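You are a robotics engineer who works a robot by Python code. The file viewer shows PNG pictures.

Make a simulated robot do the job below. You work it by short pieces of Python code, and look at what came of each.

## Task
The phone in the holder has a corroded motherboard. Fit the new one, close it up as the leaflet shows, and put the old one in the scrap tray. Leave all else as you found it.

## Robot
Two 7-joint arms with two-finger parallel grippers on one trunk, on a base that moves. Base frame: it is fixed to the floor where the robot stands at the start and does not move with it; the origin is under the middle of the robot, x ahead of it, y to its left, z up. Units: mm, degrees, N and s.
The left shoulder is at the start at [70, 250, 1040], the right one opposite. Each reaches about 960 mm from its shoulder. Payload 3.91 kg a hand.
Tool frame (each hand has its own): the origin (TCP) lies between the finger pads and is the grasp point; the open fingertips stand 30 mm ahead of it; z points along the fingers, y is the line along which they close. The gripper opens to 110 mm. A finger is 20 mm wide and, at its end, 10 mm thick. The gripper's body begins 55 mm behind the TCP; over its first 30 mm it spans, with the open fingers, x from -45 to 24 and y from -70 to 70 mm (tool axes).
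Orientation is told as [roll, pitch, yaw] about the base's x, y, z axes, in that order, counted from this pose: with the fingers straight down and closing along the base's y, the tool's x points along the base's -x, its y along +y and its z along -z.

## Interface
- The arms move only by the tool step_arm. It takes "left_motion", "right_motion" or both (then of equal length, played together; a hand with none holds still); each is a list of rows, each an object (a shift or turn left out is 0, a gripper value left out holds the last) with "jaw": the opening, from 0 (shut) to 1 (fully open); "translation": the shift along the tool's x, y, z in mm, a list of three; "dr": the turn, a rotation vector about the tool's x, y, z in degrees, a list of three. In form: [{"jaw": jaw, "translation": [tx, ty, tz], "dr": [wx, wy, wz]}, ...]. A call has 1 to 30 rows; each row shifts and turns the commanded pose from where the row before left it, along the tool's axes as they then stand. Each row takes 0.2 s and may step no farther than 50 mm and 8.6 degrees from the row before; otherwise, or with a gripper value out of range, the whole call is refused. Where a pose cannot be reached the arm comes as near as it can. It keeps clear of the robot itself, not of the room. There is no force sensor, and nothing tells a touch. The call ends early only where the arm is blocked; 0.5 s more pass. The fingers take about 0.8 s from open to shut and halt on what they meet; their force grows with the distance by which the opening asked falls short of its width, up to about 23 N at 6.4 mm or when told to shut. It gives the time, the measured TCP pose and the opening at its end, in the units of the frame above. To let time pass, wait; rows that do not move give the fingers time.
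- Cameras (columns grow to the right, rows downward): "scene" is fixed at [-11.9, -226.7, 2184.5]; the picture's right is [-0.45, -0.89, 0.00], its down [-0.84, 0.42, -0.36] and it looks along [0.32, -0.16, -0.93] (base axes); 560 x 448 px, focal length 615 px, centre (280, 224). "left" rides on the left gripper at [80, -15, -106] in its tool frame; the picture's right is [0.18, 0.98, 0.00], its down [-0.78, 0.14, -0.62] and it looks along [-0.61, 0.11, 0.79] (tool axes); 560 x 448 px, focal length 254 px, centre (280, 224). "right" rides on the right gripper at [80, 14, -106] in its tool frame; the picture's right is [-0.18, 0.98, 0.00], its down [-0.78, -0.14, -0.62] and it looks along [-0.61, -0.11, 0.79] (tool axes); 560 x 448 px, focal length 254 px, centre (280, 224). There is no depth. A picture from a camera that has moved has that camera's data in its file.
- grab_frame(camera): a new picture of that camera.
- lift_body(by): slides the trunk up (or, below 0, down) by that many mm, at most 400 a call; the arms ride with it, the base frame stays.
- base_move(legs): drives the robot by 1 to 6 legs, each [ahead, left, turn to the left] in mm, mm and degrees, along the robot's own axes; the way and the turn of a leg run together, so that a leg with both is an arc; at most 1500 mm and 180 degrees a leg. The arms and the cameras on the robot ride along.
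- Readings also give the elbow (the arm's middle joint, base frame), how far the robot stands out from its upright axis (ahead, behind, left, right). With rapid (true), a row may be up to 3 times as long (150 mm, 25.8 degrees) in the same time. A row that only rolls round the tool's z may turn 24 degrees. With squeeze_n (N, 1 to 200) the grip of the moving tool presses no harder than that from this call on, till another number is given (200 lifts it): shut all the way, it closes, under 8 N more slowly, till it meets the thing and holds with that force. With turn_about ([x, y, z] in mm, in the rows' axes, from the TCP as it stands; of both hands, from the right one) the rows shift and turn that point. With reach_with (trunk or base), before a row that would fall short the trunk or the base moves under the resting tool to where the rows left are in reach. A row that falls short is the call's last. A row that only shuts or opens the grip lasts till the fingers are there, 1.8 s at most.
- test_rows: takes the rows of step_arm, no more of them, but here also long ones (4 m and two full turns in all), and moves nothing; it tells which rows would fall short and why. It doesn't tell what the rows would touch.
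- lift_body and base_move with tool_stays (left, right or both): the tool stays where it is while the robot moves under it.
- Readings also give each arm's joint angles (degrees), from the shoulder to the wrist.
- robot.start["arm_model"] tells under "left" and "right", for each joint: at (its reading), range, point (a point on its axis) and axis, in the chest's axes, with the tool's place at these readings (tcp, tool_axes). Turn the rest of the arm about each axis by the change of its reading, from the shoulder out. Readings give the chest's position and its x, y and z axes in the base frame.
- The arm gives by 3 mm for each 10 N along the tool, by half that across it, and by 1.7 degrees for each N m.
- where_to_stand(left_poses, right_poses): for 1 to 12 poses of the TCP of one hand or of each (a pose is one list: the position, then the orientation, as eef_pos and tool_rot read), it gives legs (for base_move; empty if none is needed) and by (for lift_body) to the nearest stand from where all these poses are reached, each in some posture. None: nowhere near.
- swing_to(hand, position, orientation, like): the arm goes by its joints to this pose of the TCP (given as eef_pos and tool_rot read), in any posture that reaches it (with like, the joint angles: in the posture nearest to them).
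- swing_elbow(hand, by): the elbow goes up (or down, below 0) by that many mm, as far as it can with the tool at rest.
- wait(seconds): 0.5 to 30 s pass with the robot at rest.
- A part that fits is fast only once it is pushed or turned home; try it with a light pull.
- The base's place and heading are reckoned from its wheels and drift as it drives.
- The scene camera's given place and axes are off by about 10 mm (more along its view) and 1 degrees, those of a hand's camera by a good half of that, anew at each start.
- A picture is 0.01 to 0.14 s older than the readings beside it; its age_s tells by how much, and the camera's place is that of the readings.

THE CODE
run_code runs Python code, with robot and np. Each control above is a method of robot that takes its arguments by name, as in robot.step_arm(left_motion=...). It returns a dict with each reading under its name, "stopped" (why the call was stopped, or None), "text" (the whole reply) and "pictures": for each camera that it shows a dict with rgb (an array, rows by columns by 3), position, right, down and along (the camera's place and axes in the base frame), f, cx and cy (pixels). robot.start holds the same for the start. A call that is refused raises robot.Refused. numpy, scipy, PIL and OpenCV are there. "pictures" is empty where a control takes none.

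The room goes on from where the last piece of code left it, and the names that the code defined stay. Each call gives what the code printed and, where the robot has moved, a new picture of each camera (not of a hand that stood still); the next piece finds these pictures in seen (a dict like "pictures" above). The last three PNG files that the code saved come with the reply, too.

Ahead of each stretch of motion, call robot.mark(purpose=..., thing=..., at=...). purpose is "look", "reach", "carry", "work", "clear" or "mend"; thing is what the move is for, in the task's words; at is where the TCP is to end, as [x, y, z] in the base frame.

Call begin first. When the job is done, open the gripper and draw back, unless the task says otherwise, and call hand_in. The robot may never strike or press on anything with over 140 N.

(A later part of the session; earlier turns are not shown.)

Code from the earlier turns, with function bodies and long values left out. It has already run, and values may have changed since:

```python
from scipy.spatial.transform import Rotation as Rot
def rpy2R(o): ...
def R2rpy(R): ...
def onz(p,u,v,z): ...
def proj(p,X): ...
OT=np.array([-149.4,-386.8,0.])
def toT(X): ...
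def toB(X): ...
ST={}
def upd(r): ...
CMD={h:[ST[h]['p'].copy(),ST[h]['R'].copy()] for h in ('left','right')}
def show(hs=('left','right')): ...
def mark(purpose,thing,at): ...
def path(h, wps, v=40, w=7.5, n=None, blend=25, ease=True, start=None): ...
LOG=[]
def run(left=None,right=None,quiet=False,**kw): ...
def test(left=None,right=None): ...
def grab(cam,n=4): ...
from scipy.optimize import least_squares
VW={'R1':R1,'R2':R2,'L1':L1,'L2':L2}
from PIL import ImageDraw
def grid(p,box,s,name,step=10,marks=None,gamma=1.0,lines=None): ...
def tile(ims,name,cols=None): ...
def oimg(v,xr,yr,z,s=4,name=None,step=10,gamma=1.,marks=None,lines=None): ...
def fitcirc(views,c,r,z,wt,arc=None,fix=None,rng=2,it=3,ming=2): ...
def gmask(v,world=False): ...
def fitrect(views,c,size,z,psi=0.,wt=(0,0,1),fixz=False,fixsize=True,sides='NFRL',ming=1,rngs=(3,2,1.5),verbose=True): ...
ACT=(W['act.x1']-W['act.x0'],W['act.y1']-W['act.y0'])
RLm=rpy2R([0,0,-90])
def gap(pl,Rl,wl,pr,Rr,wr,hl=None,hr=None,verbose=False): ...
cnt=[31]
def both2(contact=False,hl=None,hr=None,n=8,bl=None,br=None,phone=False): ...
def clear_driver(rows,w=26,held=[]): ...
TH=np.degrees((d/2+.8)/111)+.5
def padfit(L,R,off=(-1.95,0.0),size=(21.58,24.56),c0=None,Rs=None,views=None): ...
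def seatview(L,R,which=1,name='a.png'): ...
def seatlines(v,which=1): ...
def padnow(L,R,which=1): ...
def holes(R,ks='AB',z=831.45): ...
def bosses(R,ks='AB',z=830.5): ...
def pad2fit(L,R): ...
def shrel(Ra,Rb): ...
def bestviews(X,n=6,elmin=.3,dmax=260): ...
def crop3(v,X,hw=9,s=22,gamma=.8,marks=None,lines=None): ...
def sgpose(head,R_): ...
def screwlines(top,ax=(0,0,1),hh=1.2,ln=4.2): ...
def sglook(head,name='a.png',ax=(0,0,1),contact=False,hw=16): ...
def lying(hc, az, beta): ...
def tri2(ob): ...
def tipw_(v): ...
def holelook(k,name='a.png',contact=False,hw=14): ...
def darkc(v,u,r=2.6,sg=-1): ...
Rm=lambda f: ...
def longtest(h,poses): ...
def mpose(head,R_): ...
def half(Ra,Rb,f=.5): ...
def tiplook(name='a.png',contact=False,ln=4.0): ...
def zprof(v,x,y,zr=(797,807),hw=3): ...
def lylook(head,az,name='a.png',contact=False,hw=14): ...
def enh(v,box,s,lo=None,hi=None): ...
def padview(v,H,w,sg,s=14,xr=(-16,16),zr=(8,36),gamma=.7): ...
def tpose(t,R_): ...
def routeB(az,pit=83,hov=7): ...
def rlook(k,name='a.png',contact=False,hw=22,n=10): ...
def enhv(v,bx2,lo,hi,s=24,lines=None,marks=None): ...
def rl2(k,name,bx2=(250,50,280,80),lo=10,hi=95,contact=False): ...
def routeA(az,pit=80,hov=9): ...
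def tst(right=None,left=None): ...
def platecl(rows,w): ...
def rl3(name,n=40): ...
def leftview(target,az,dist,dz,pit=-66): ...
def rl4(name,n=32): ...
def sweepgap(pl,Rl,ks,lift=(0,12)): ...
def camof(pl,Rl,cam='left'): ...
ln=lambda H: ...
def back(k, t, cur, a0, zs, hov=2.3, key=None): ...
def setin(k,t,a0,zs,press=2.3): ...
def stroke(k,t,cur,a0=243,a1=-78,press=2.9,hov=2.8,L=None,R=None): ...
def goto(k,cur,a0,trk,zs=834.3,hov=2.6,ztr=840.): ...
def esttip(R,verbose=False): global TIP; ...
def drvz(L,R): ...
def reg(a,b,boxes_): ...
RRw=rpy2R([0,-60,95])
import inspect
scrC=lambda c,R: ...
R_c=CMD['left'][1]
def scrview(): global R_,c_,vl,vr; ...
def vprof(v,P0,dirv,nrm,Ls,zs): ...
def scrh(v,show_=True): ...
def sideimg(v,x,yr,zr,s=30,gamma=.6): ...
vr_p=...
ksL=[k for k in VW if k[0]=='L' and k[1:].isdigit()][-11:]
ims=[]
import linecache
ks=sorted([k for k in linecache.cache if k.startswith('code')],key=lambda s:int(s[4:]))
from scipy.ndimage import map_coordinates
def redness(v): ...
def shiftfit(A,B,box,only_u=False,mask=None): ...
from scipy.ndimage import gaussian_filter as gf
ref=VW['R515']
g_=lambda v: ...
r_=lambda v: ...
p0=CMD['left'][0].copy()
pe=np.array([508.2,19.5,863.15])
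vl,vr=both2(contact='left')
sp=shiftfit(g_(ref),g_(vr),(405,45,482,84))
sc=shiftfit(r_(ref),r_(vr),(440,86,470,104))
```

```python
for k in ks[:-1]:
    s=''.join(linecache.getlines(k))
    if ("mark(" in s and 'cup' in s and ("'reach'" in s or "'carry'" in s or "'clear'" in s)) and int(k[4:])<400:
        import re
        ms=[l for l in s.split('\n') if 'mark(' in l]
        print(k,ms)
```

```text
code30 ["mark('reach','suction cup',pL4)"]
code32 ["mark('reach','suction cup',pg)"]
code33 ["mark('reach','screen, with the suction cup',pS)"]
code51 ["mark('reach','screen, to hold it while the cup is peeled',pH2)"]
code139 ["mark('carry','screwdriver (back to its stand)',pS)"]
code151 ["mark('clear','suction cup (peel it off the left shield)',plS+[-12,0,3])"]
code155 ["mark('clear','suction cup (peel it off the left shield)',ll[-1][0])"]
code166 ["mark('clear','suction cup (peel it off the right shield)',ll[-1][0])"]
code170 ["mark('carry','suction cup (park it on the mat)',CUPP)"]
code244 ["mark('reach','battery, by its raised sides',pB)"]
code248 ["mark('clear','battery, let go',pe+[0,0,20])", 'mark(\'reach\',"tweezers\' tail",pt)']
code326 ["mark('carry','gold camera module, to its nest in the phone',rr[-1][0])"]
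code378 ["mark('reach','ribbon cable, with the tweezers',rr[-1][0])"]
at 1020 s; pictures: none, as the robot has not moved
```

```python
pcup=np.array([503.8,168.4,845.3])
p0=CMD['left'][0].copy()
ll=[(p0+[3,0,1.5],R_c,None),(p0+[3.5,2,10],R_c,None)]
ll+=path('left',[(np.array([507,50,884.]),RLm,34),(np.array([503.8,160,882.]),RLm),(pcup+[0,0,22],RLm)],v=30,blend=14,start=ll[-1][:2])
q0=CMD['right'][0].copy()
rr=path('right',[(q0+[0,-30,45],RRw,None),(np.array([520,-120,975.]),rpy2R([0,-15,90]),60)],v=30,w=7,blend=20)
n=max(len(ll),len(rr));lf=ll+[ll[-1][:2]+(None,)]*(n-len(ll));rf=rr+[rr[-1][:2]+(None,)]*(n-len(rr))
print(len(ll),len(rr),[round(gap(a[0],a[1],64,b[0],b[1],30)) for a,b in zip(lf,rf)]);print(clear_driver(rr,60))
for a,b in zip(lf,rf): print(a[0],a[2],b[0],R2rpy(b[1]),b[2])
test(left=lf,right=rf)
```

```text
9 10 [12, 24, 28, 55, 87, 124, 161, 195, 205, 207]
[81, 84, 104, 104, 107, 117, 126, 136, 151, 160]
[507.4   19.5  864.65] None [598.46 -25.13 877.75] [  0. -60.  95.] None
[507.9   21.5  873.15] None [598.03 -40.22 900.15] [  0. -60.  95.] None
[507.51  33.76 877.82] 34 [592.22 -52.92 915.85] [  0.25 -56.56  94.42] 60
[506.74  58.91 883.56] None [581.32 -63.33 925.2 ] [  0.53 -50.17  93.53] 60
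[505.98  85.1  883.36] None [570.17 -73.63 934.26] [  0.63 -43.77  92.77] 60
[505.22 111.33 882.88] None [559.02 -83.94 943.31] [  0.63 -37.38  92.11] 60
[504.45 137.57 882.41] None [547.87 -94.24 952.37] [  0.53 -30.98  91.49] 60
[503.86 160.87 876.98] None [ 536.72 -104.54  961.42] [  0.37 -24.59  90.89] 60
[503.8 168.4 867.3] None [ 525.57 -114.85  970.47] [  0.14 -18.2   90.3 ] 60
[503.8 168.4 867.3] None [ 520. -120.  975.] [  0. -15.  90.] 60
every row is in reach
at 1020 s; pictures: scene
```

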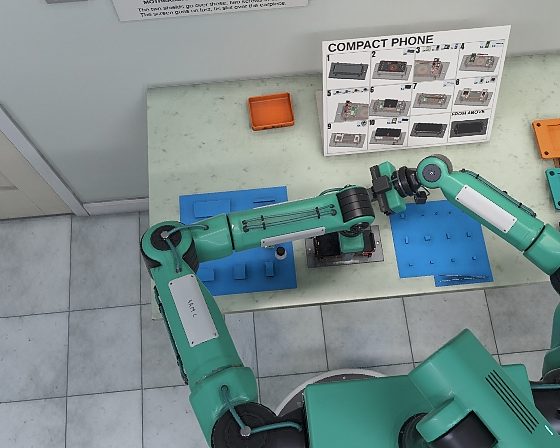

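```python
mark('reach','suction cup',pcup)
r=run(left=lf,right=rf)
vl,vr=both2()
cb=fitcirc([vl],(503.8,168.4),9.5,831,[0,-.3,-.7],arc=(0.1,1),fix=None)
print(cb)
oimg(vl,(475,590),(130,225),831.5,9,'a1.png',gamma=.7)
oimg(vr,(455,565),(-80,115),834.5,7,'a2.png',gamma=.6)
```

```text
left p [502.84 169.38 868.3 ] rpy [  0.1   0.1 -90. ] w 33.6 err [-0.96  0.98  1.  ] [ 0.1 -0.1 -0. ] q [ 72.  43. -90. 114.  73. -84. -18.] e [ 364.  510. 1101.]
right p [ 519.63 -118.59  975.2 ] rpy [ -0.5 -15.2  90.1] w 60.2 err [-0.37  1.41  0.2 ] [ 0.2  -0.48 -0.03] q [ 72.  43. -74. 115.  85. -84. -21.] e [ 365. -505. 1103.]
chest [   6.36    4.06 1192.5 ] t 1022.9
L [502.64 168.91 867.87] [  0.11   0.04 -89.99] 16 R [ 519.33 -118.59  974.82] [ -0.31 -15.17  90.09] 15 PD [0.25 0.03 0.19] ['riyR']
(array([490.81, 249.06,   0.  , 980.38]), np.float64(5.875167827809017e-07), 33)
at 1023 s; pictures: scene, right, left, a1.png, a2.png
```

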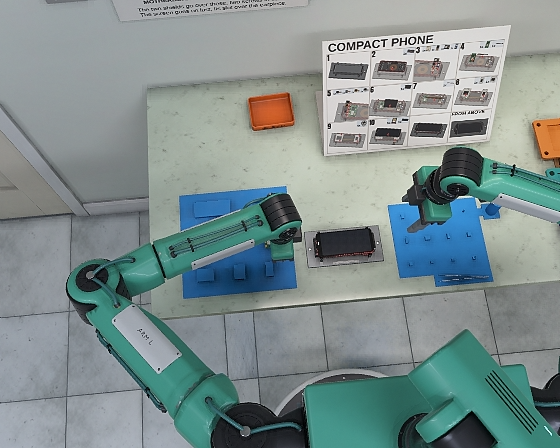

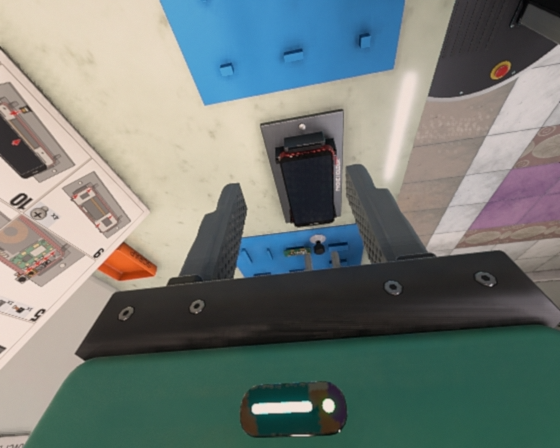

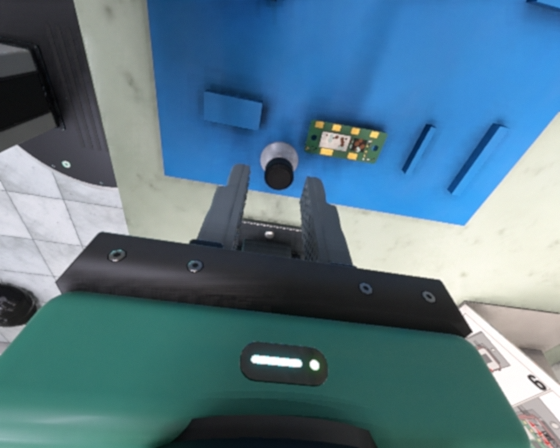

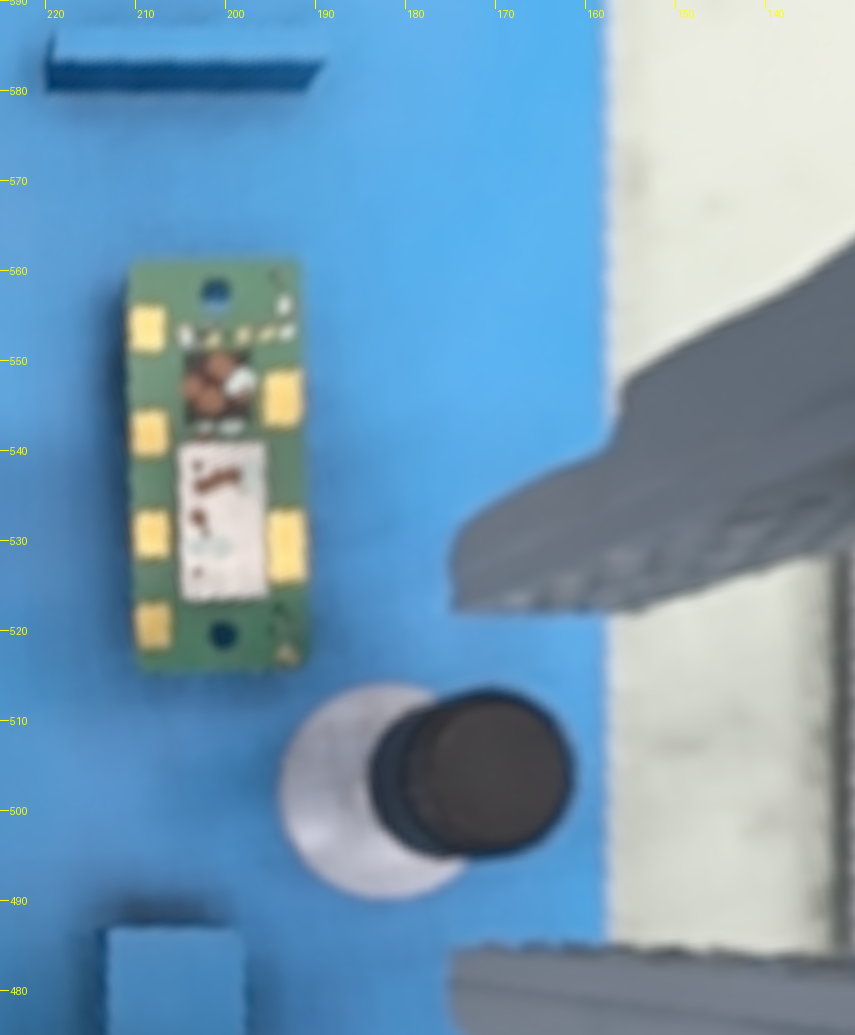

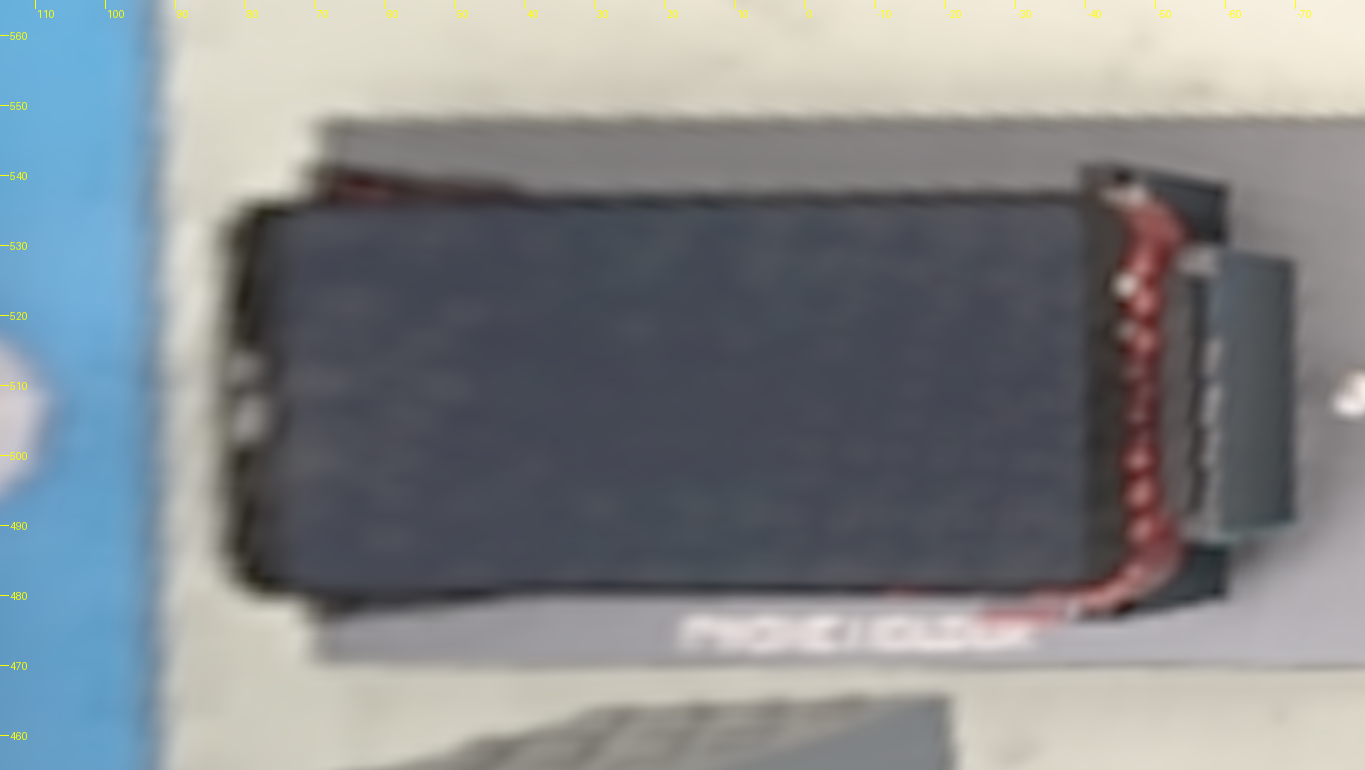

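```python
print([ (k,VW[k]['position'].round(0)) for k in ('R3','R4','R6','L6')],vr['position'])
ims=[oimg(v_,(465,500),(-65,15),829,9,None,gamma=.6) for v_ in (VW['R3'],VW['R4'],VW['R6'],VW['L6'],vr,VW['L522'])]
tile(ims,'a1.png',cols=2)
sc=grab('scene',8)
grid(sc,(318,25,505,160),7,'a2.png',step=0)
```

```text
[('R3', array([ 476.,   -5., 1005.])), ('R4', array([ 498., -230.,  940.])), ('R6', array([ 497., -231.,  939.])), ('L6', array([427.,   8., 994.]))] [ 511.38 -220.78 1054.92]
at 1023 s; pictures: a1.png, a2.png
```

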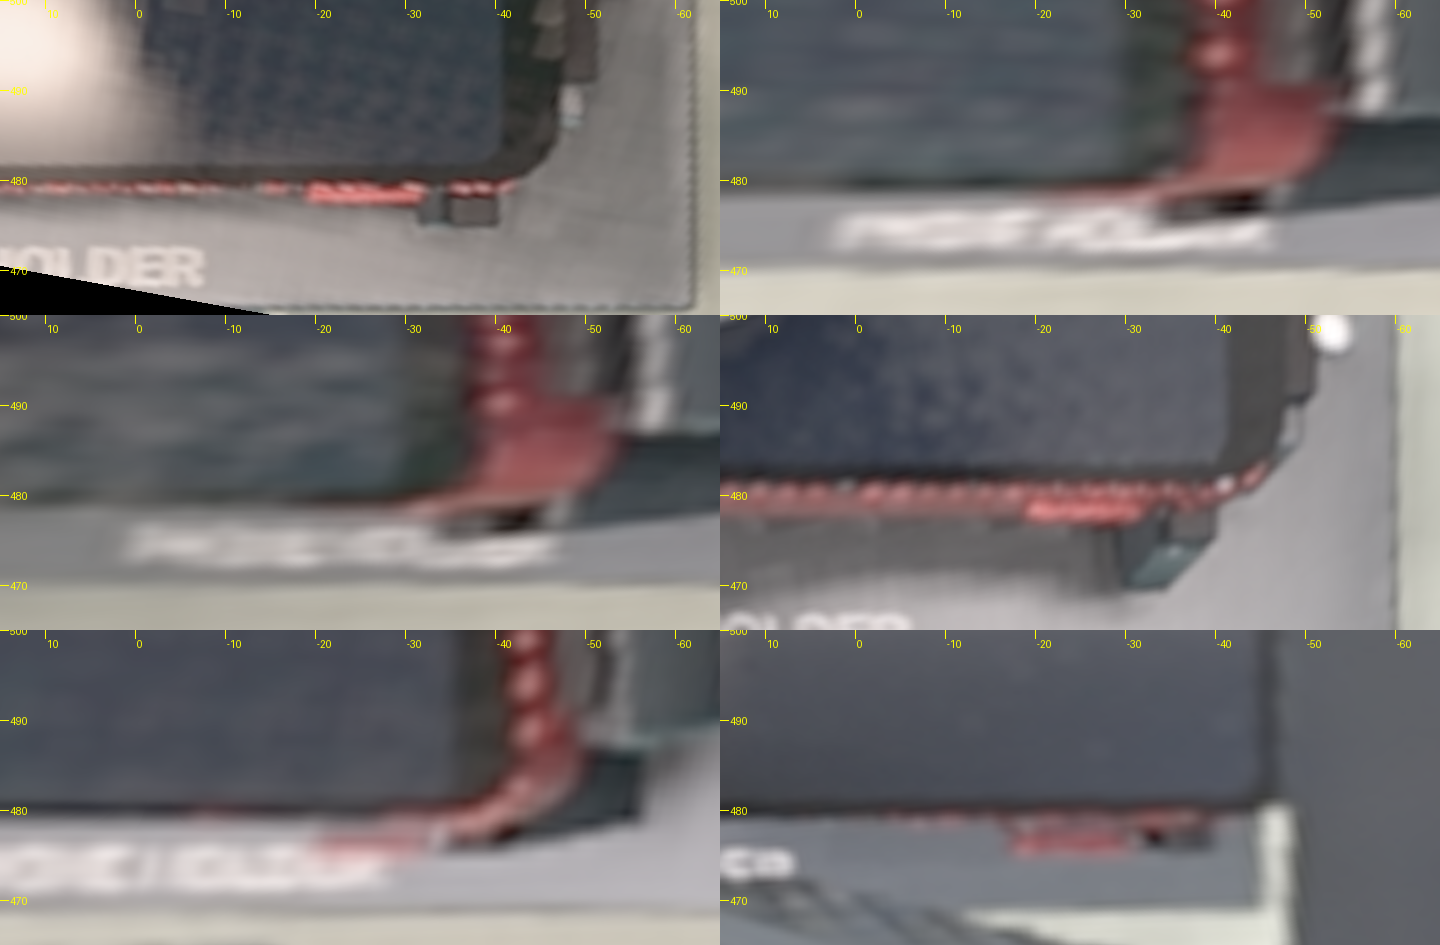

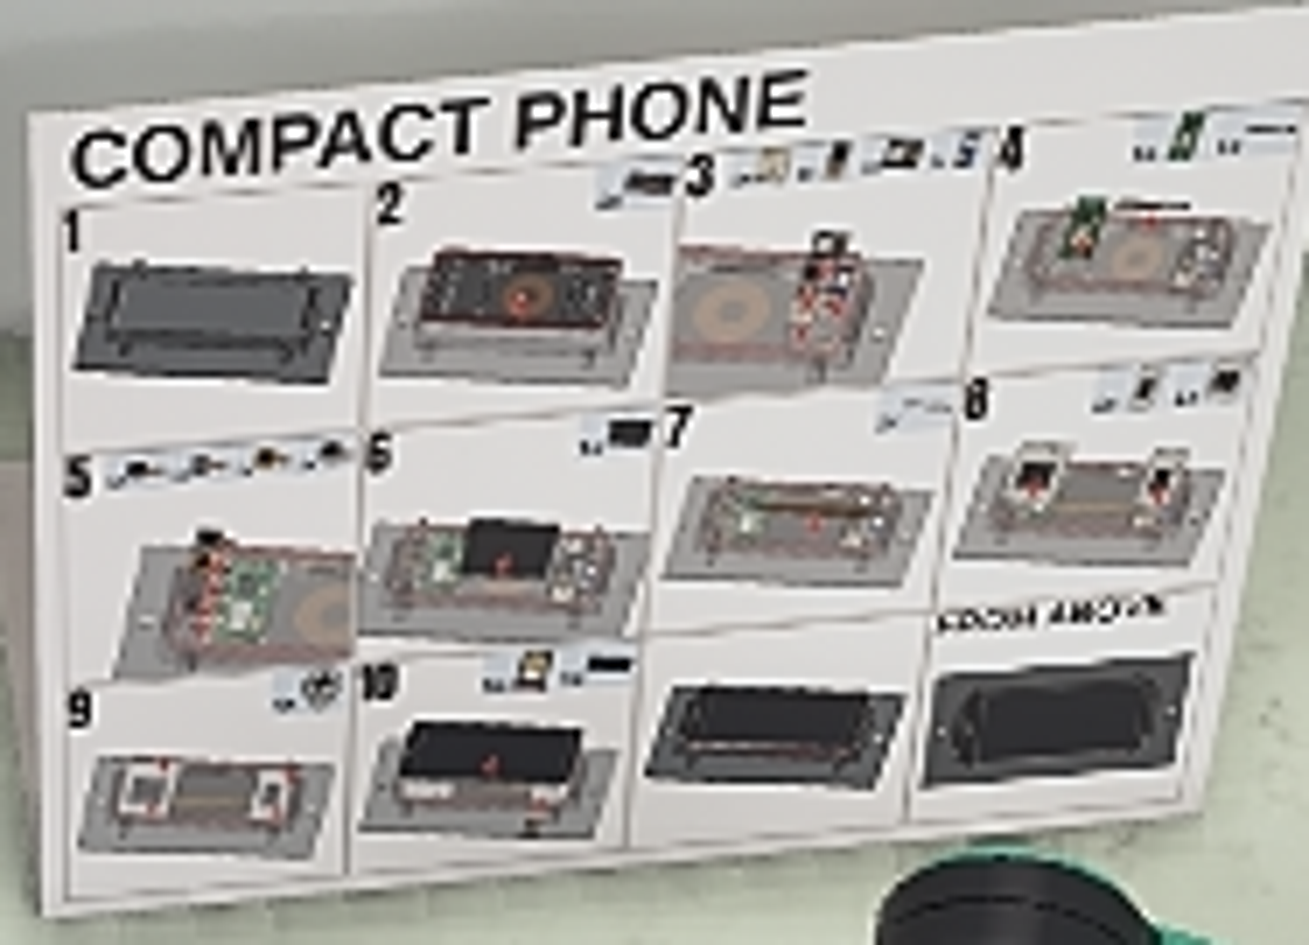

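```python
cands=[]
P_=np.array([[477.,-25,828]])
for k,v_ in VW.items():
    try:
        u=proj(v_,P_)[0];dd=v_['position']-P_[0]
        if (dd@v_['along'])<0 and 10<u[0]<550 and 10<u[1]<330 and np.linalg.norm(dd)<300 and dd[2]>60 and dd[0]<0.25*dd[2] and not gmask(v_)[int(u[1]),int(u[0])]:
            cands.append(k)
    except Exception as e: pass
print(len(cands),cands)
```

```text
171 ['R3', 'R4', 'L6', 'R6', 'L7', 'R7', 'L8', 'R8', 'L9', 'R9', 'L10', 'R10', 'L11', 'R11', 'R18', 'R31', 'R32', 'R33', 'R34', 'R69', 'R106', 'R107', 'R108', 'R111', 'R112', 'R113', 'R116', 'R117', 'R120', 'R121', 'R122', 'R125', 'R126', 'R130', 'R131', 'R134', 'R135', 'R136', 'R139', 'R140', 'R141', 'R144', 'R145', 'R146', 'R150', 'R151', 'L167', 'LT1', 'L168', 'L169', 'L170', 'L182', 'La', 'L183', 'Lo', 'L184', 'L185', 'L186', 'L192', 'L193', 'L194', 'L195', 'L201', 'L202', 'L203', 'L209', 'L210', 'L211', 'L225', 'L226', 'L227', 'L235', 'L236', 'L237', 'L238', 'L239', 'L258', 'L259', 'L289', 'L290', 'L291', 'L292', 'L293', 'L294', 'L301', 'L302', 'L303', 'L311', 'L312', 'L313', 'L314', 'L315', 'L316', 'L317', 'L318', 'L319', 'R320', 'R321', 'R322', 'R323', 'R324', 'R325', 'R326', 'R327', 'R328', 'R329', 'L330', 'L331', 'L332', 'L333', 'L334', 'L335', 'L336', 'L344', 'L345', 'L346', 'R347', 'R348', 'R349', 'R350', 'R351', 'R352', 'R353', 'R354', 'R355', 'R356', 'R357', 'R358', 'R359', 'R360', 'R361', 'R362', 'R363', 'R364', 'L365', 'R365', 'R366', 'R367', 'R368', 'R369', 'R370', 'L378', 'L379', 'L380', 'L381', 'L382', 'L383', 'L384', 'R390', 'R391', 'R392', 'R393', 'R394', 'R457', 'R460', 'R462', 'R482', 'R484', 'R486', 'R488', 'R490', 'R492', 'R494', 'R496', 'R498', 'R500', 'R502', 'R504', 'R506', 'L510', 'L518']
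at 1023 s; pictures: none, as the robot has not moved
```

```python
sel=['R3','L6','L8','L11','R31','R34','R69','R107','R120','R136','R146','R151','L167','L170','L184','L195','L211','L239','L259','L294','L319','R329','L336','R364','L384','R394','R457','R486','R506','L510']
ims=[]
for k in sel:
    im=oimg(VW[k],(468,490),(-45,-10),828.5,8,None,gamma=.6);ImageDraw.Draw(im).text((150,5),k+' '+str(VW[k]['position'].round().astype(int)),fill=(0,255,0));ims.append(im)
tile(ims,'a1.png',cols=5)
```

```text
at 1023 s; pictures: a1.png
```

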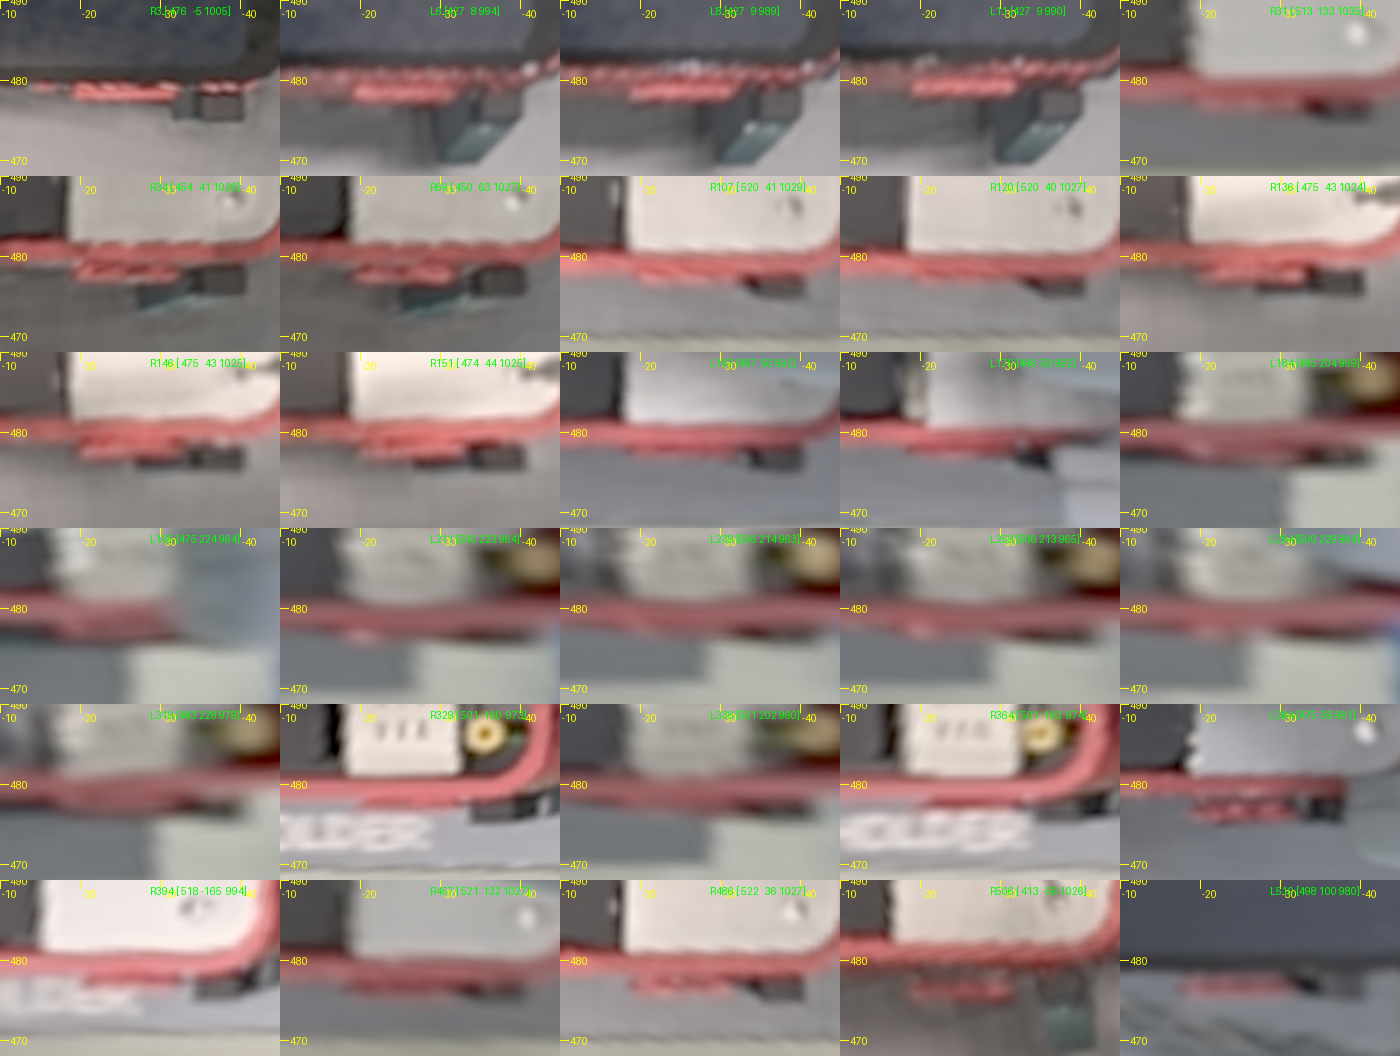

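```python
v_=VW['R521']
print(onz(v_,361.7,122.5,804.5),onz(v_,413,77.5,804.5))
ptr=np.array([507.8,-19.5,853.8]);RT=rpy2R([0,0,90])
rr=path('right',[(ptr+[0,-8,40],RT,74),(ptr+[0,0,14],RT)],v=28,w=5,blend=14)
for b in rr: print(b[0],R2rpy(b[1]),b[2],round(gap(ST['left']['p'],ST['left']['R'],34,b[0],b[1],74)))
test(right=rr+[(ptr,RT,None)])
def sideN(v,x,yr,zr,s=20): return sideimg(v,x,yr,zr,s)
tile([sideimg(VW[k],477.5,(-48,-8),(815,838),s=16) for k in ('L6','R506')],'a1.png')
```

```text
[527.07  82.7  804.5 ] [528.03  -6.95 804.5 ]
[ 518.76 -110.6   966.75] [  0.   -13.48  90.  ] 74 197
[516.28 -91.79 950.24] [  0.   -10.43  90.  ] 74 175
[513.8  -72.98 933.73] [ 0.   -7.38 90.  ] 74 151
[511.32 -54.17 917.22] [ 0.   -4.33 90.  ] 74 128
[508.88 -35.54 900.59] [ 0.   -1.28 90.  ] 74 103
[507.8  -23.2  879.82] [ 0.  0. 90.] None 88
[507.8 -19.5 867.8] [ 0.  0. 90.] None 84
every row is in reach
at 1023 s; pictures: scene, a1.png
```

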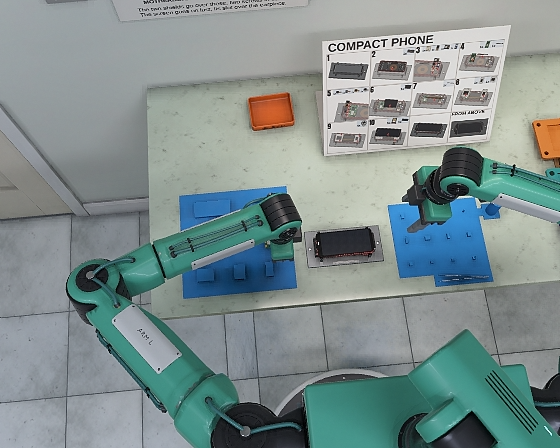

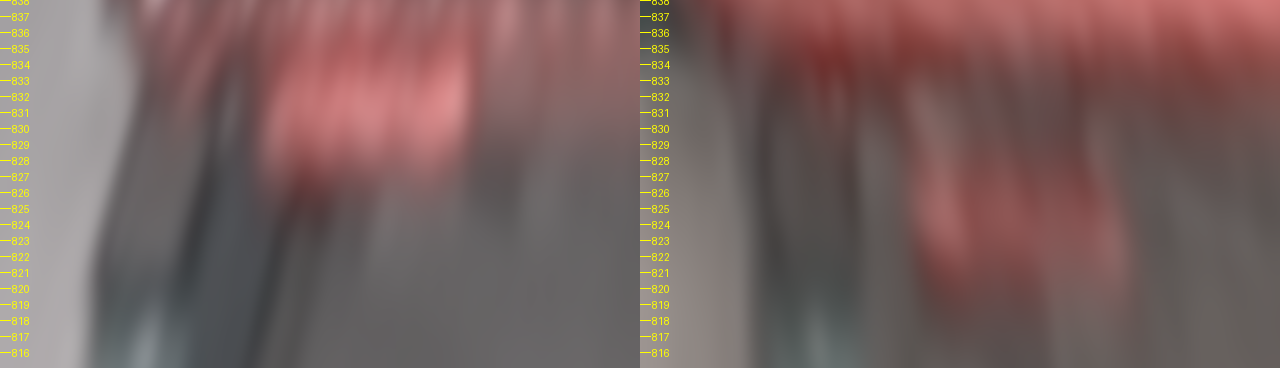

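```python
ptr=np.array([507.8,-19.5,852.0])
mark('reach','SIM tray, to push it home',ptr)
r=run(right=rr)
vl,vr=both2()
oimg(vr,(455,560),(-70,20),829,10,'a1.png',gamma=.6)
```

```text
right p [ 199.9 -466.3 -867. ] rpy [ 180.    -0.2 -158.9] w 74.4 err [ -307.9  -446.8 -1734.8] [ 148.3  -101.73   -0.18] q [ 70.  23. -87. 104.  71. -90.  -9.] e [  508.  -262. -1065.]
chest [   -2.2    -8.2 -1194.2] t 1025.3
L [ 215.36 -251.03 -173.68] [-179.86   -0.02   21.06] 0 R [ 323.57 -287.6  -173.65] [-179.98   -0.2  -158.89] 0 PD [0.25 0.   0.18] []
at 1025 s; pictures: scene, right, a1.png
```

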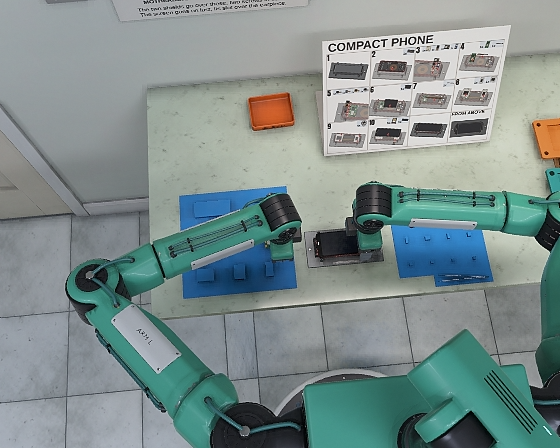

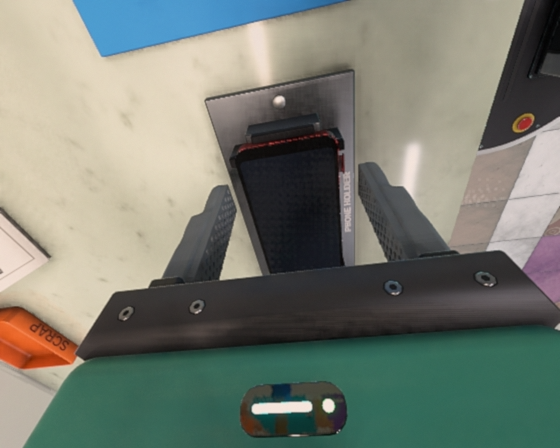

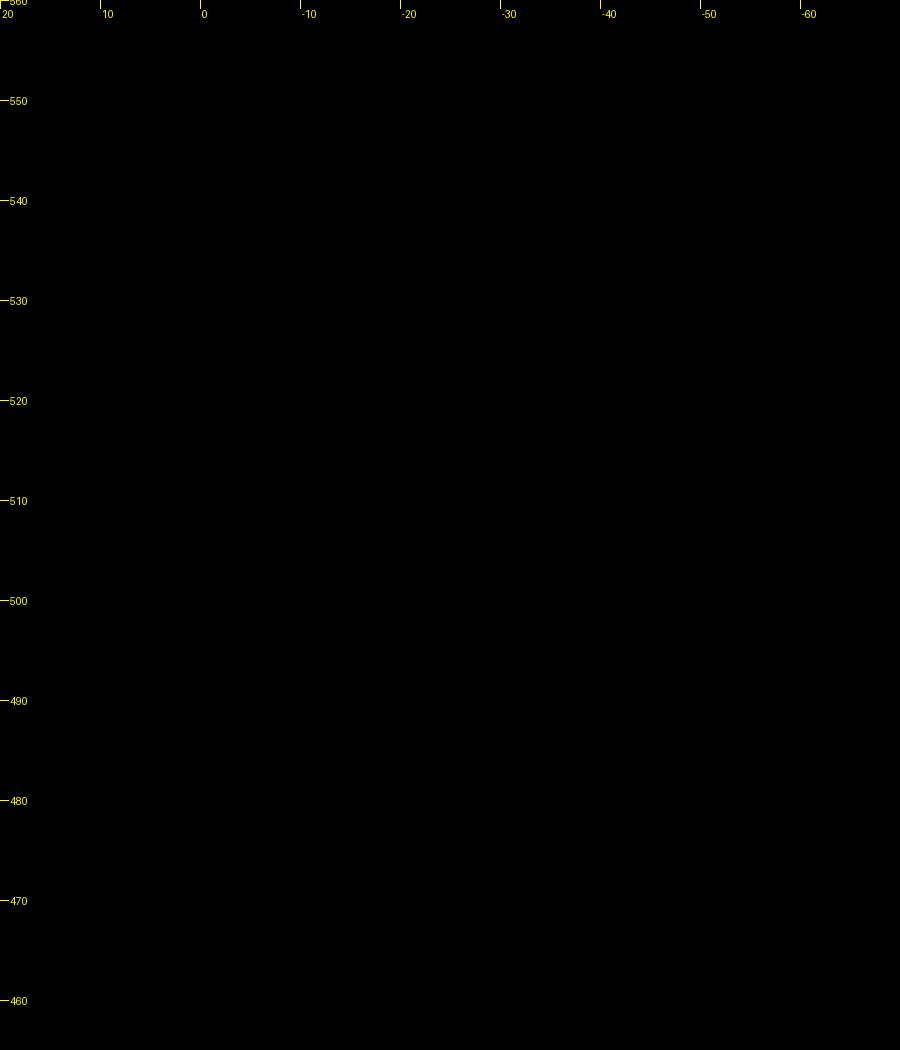

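```python
RTr=RT.copy()
ks=sorted([k for k in linecache.cache if k.startswith('code')],key=lambda s:int(s[4:]))
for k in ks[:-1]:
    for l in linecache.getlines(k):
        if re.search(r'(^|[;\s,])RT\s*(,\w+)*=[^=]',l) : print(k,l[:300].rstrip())
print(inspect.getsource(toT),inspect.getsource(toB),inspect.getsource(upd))
```

```text
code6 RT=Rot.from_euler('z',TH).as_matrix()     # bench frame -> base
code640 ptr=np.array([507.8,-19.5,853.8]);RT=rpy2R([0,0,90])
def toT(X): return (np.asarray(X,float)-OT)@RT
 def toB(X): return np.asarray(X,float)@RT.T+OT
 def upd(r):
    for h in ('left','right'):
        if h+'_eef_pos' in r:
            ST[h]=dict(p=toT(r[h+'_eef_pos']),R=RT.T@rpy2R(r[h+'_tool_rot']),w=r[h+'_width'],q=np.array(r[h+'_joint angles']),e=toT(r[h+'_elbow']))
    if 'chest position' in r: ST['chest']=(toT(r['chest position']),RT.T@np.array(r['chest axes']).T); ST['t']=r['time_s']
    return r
at 1025 s; pictures: none, as the robot has not moved
```

```python
print(TH,OT);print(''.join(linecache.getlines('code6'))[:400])
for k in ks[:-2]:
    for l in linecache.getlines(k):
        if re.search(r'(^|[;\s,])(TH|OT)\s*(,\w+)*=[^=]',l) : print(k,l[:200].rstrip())
RT=Rot.from_euler('z',TH).as_matrix()
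upd(LOG[-1]);show()
print(toB(np.array([508.5,19,834])))
```

```text
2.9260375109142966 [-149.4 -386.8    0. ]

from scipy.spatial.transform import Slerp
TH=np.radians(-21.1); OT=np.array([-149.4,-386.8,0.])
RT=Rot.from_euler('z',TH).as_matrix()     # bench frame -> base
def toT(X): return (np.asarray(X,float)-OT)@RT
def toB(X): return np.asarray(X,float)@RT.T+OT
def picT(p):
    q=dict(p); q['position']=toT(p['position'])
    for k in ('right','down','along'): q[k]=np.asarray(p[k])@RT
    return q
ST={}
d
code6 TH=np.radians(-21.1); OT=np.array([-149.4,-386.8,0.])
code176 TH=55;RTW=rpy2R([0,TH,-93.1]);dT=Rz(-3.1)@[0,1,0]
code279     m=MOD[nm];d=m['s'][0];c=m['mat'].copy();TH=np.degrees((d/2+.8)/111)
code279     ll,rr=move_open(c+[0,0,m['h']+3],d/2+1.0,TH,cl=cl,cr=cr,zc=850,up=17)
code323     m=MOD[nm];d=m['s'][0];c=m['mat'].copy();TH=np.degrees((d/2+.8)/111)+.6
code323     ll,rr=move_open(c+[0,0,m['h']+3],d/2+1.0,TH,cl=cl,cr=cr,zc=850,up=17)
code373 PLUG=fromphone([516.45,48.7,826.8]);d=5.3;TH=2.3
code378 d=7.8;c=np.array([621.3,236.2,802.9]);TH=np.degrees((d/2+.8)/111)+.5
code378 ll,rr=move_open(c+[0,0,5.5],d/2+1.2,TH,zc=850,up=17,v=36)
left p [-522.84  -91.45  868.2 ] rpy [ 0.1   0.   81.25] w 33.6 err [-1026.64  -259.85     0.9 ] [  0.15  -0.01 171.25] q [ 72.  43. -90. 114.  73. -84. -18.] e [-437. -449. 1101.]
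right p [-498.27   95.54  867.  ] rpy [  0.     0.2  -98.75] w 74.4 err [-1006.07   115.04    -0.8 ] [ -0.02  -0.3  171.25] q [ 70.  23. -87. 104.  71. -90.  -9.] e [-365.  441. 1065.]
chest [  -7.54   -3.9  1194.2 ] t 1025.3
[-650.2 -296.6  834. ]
at 1025 s; pictures: none, as the robot has not moved
```

```python
RT=Rot.from_euler('z',np.radians(-21.1)).as_matrix()
upd(LOG[-1]);show()
for k in ('L%d'%cnt[0],'R%d'%cnt[0]): VW.pop(k,None)
vl,vr=both2()
oimg(vr,(455,560),(-70,20),829,10,'a1.png',gamma=.6)
```

```text
left p [502.85 169.91 868.2 ] rpy [  0.1   0.  -90. ] w 33.6 err [-0.95  1.51  0.9 ] [ 0.  -0.1 -0. ] q [ 72.  43. -90. 114.  73. -84. -18.] e [ 364.  510. 1101.]
right p [507.   -18.63 867.  ] rpy [ 0.   0.2 90. ] w 74.4 err [-0.8   0.87 -0.8 ] [-0.2  0.   0. ] q [ 70.  23. -87. 104.  71. -90.  -9.] e [ 427. -380. 1065.]
chest [   6.86    5.   1194.2 ] t 1025.3
L [502.69 169.55 867.66] [  0.11  -0.01 -89.99] 15 R [506.91 -19.45 867.29] [-0.04  0.14 89.99] 3 PD [0.25 0.   0.18] []
at 1025 s; pictures: a1.png
```

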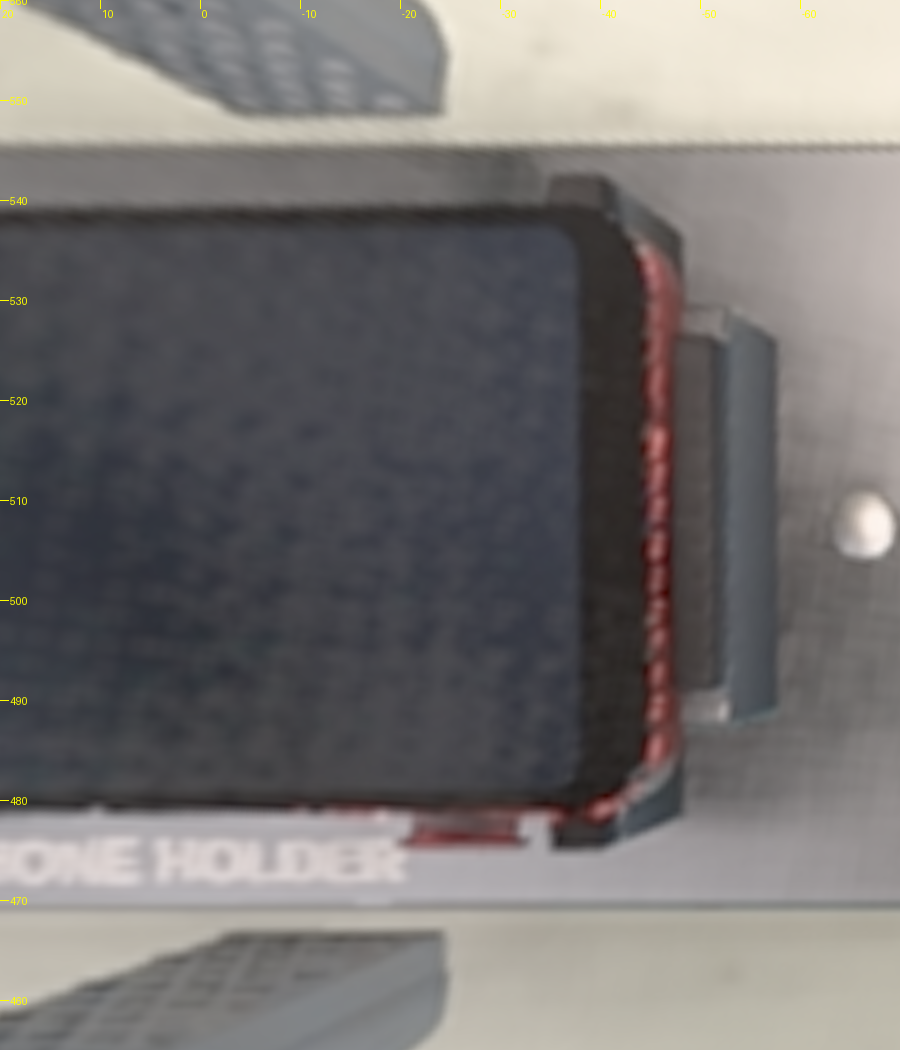

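```python
p0=CMD['right'][0].copy();pe=p0+[1.1,-1.5,-15.3]
mark('work','SIM tray, pushed home',pe)
r=run(right=[(p0+(pe-p0)*[.7,.7,.3],RTr,None),(p0+(pe-p0)*[1,1,.75],RTr,None),(pe,RTr,70),(pe,RTr,65),(pe,RTr,60),(pe,RTr,55.5),(pe,RTr,None)])
vl,vr=both2(contact='right')
oimg(vr,(455,560),(-70,20),829,10,'a1.png',gamma=.6)
```

```text
right p [507.07 -20.21 852.2 ] rpy [-0.1  0.2 90. ] w 60.0 err [-1.83  0.79 -0.3 ] [-0.2 -0.1  0. ] q [ 69.  23. -88. 103.  70. -89. -10.] e [ 423. -381. 1060.]
chest [   6.93    4.82 1194.2 ] t 1032.0
L [502.71 169.27 867.76] [  0.1   0.  -90. ] 16 R [508.17 -20.25 851.88] [-0.13  0.18 90.05] 4 PD [ 0.25 -0.02  0.21] ['riyR']
at 1032 s; pictures: scene, right, a1.png
```

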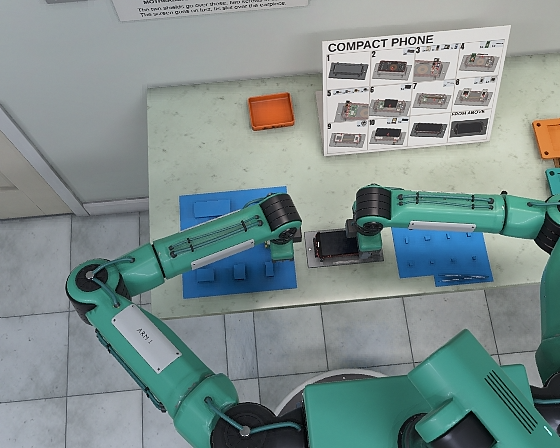

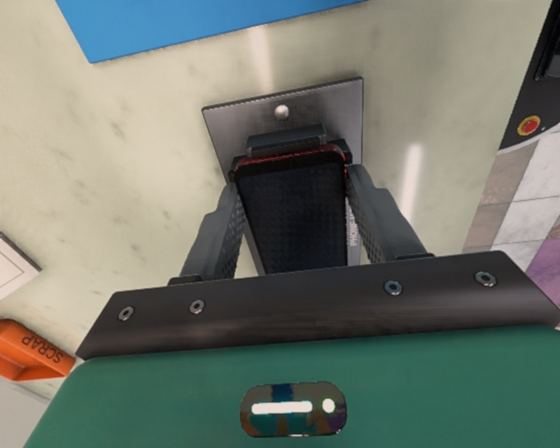

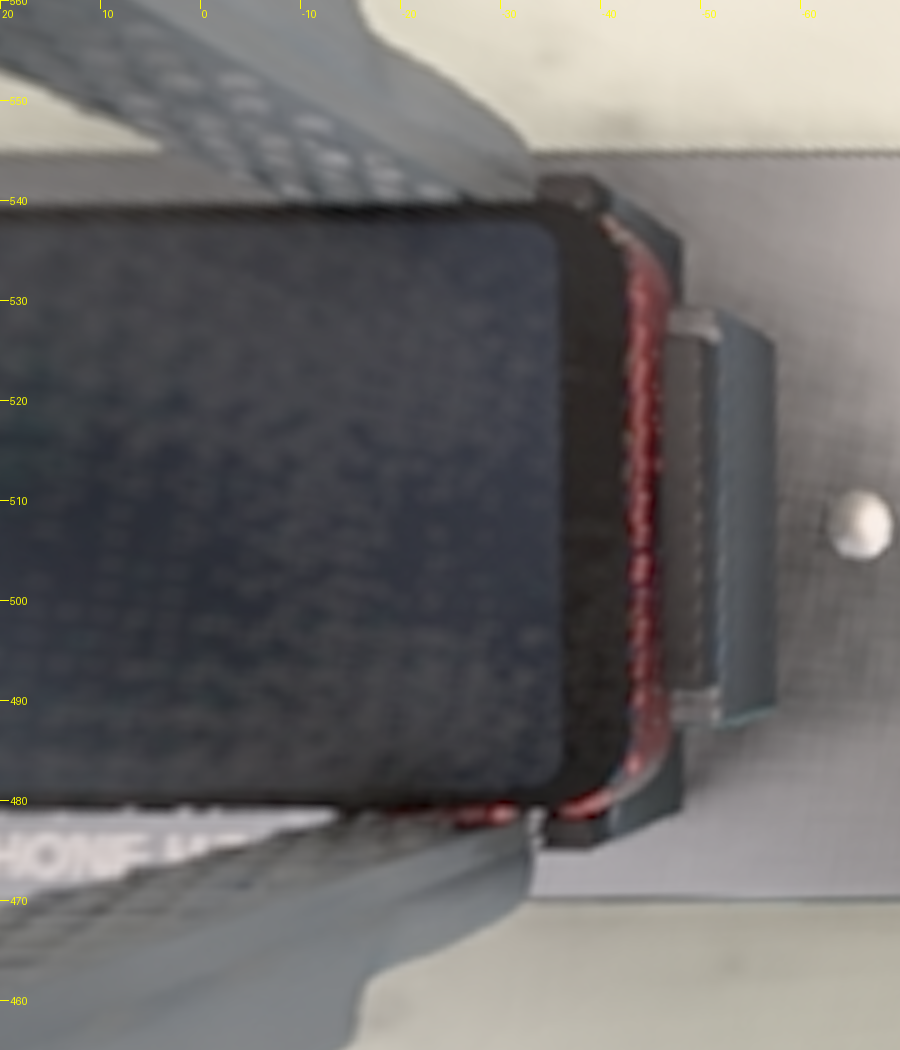

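```python
p0=CMD['right'][0].copy()
rr=[(p0,RTr,72),(p0+[0,0,1],RTr,None),(p0+[0,0,10],RTr,None),(p0+[0,-4,24],RTr,None),(p0+[0,-8,32],RTr,None)]
q0=CMD['left'][0].copy();pg=q0+np.array([504.1,169.3,845.3])-vl['H'][0];print(pg)
ll=[(q0+(pg-q0)*[.5,.5,.2],RLm,None),(q0+(pg-q0)*[1,1,.55],RLm,None),(q0+(pg-q0)*[1,1,.87],RLm,None),(pg,RLm,None),(pg,RLm,12)]
mark('reach','suction cup',pg)
r=run(left=ll,right=rr)
vl,vr=both2(contact='left')
tile([oimg(v_,(465,500),(-55,0),829,12,None,gamma=.6) for v_ in (VW['R%d'%(cnt[0]-2)],vr,VW['R3'],VW['R329'])],'a1.png',cols=2)
grid(vl,(200,110,400,270),5,'a2.png',step=0,gamma=.7)
```

```text
[505.19 168.43 844.84]
left p [503.88 169.46 846.  ] rpy [ -0.2   0.  -90. ] w 18.6 err [-1.31  1.02  1.16] [-0.   0.2 -0. ] q [ 71.  42. -91. 112.  71. -83. -19.] e [ 364.  509. 1092.]
right p [507.42 -29.72 885.8 ] rpy [-0.1  0.2 90. ] w 71.8 err [-1.48 -0.72  1.3 ] [-0.2 -0.1  0. ] q [ 71.  24. -86. 106.  72. -91.  -9.] e [ 422. -394. 1075.]
chest [   6.67    4.93 1194.3 ] t 1033.6
L [504.32 169.25 845.87] [ -0.04   0.03 -89.95] 15 R [508.37 -29.35 885.16] [-0.01  0.16 90.02] 6 PD [ 0.25 -0.25  0.18] ['riyR']
at 1034 s; pictures: scene, right, left, a1.png, a2.png
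```

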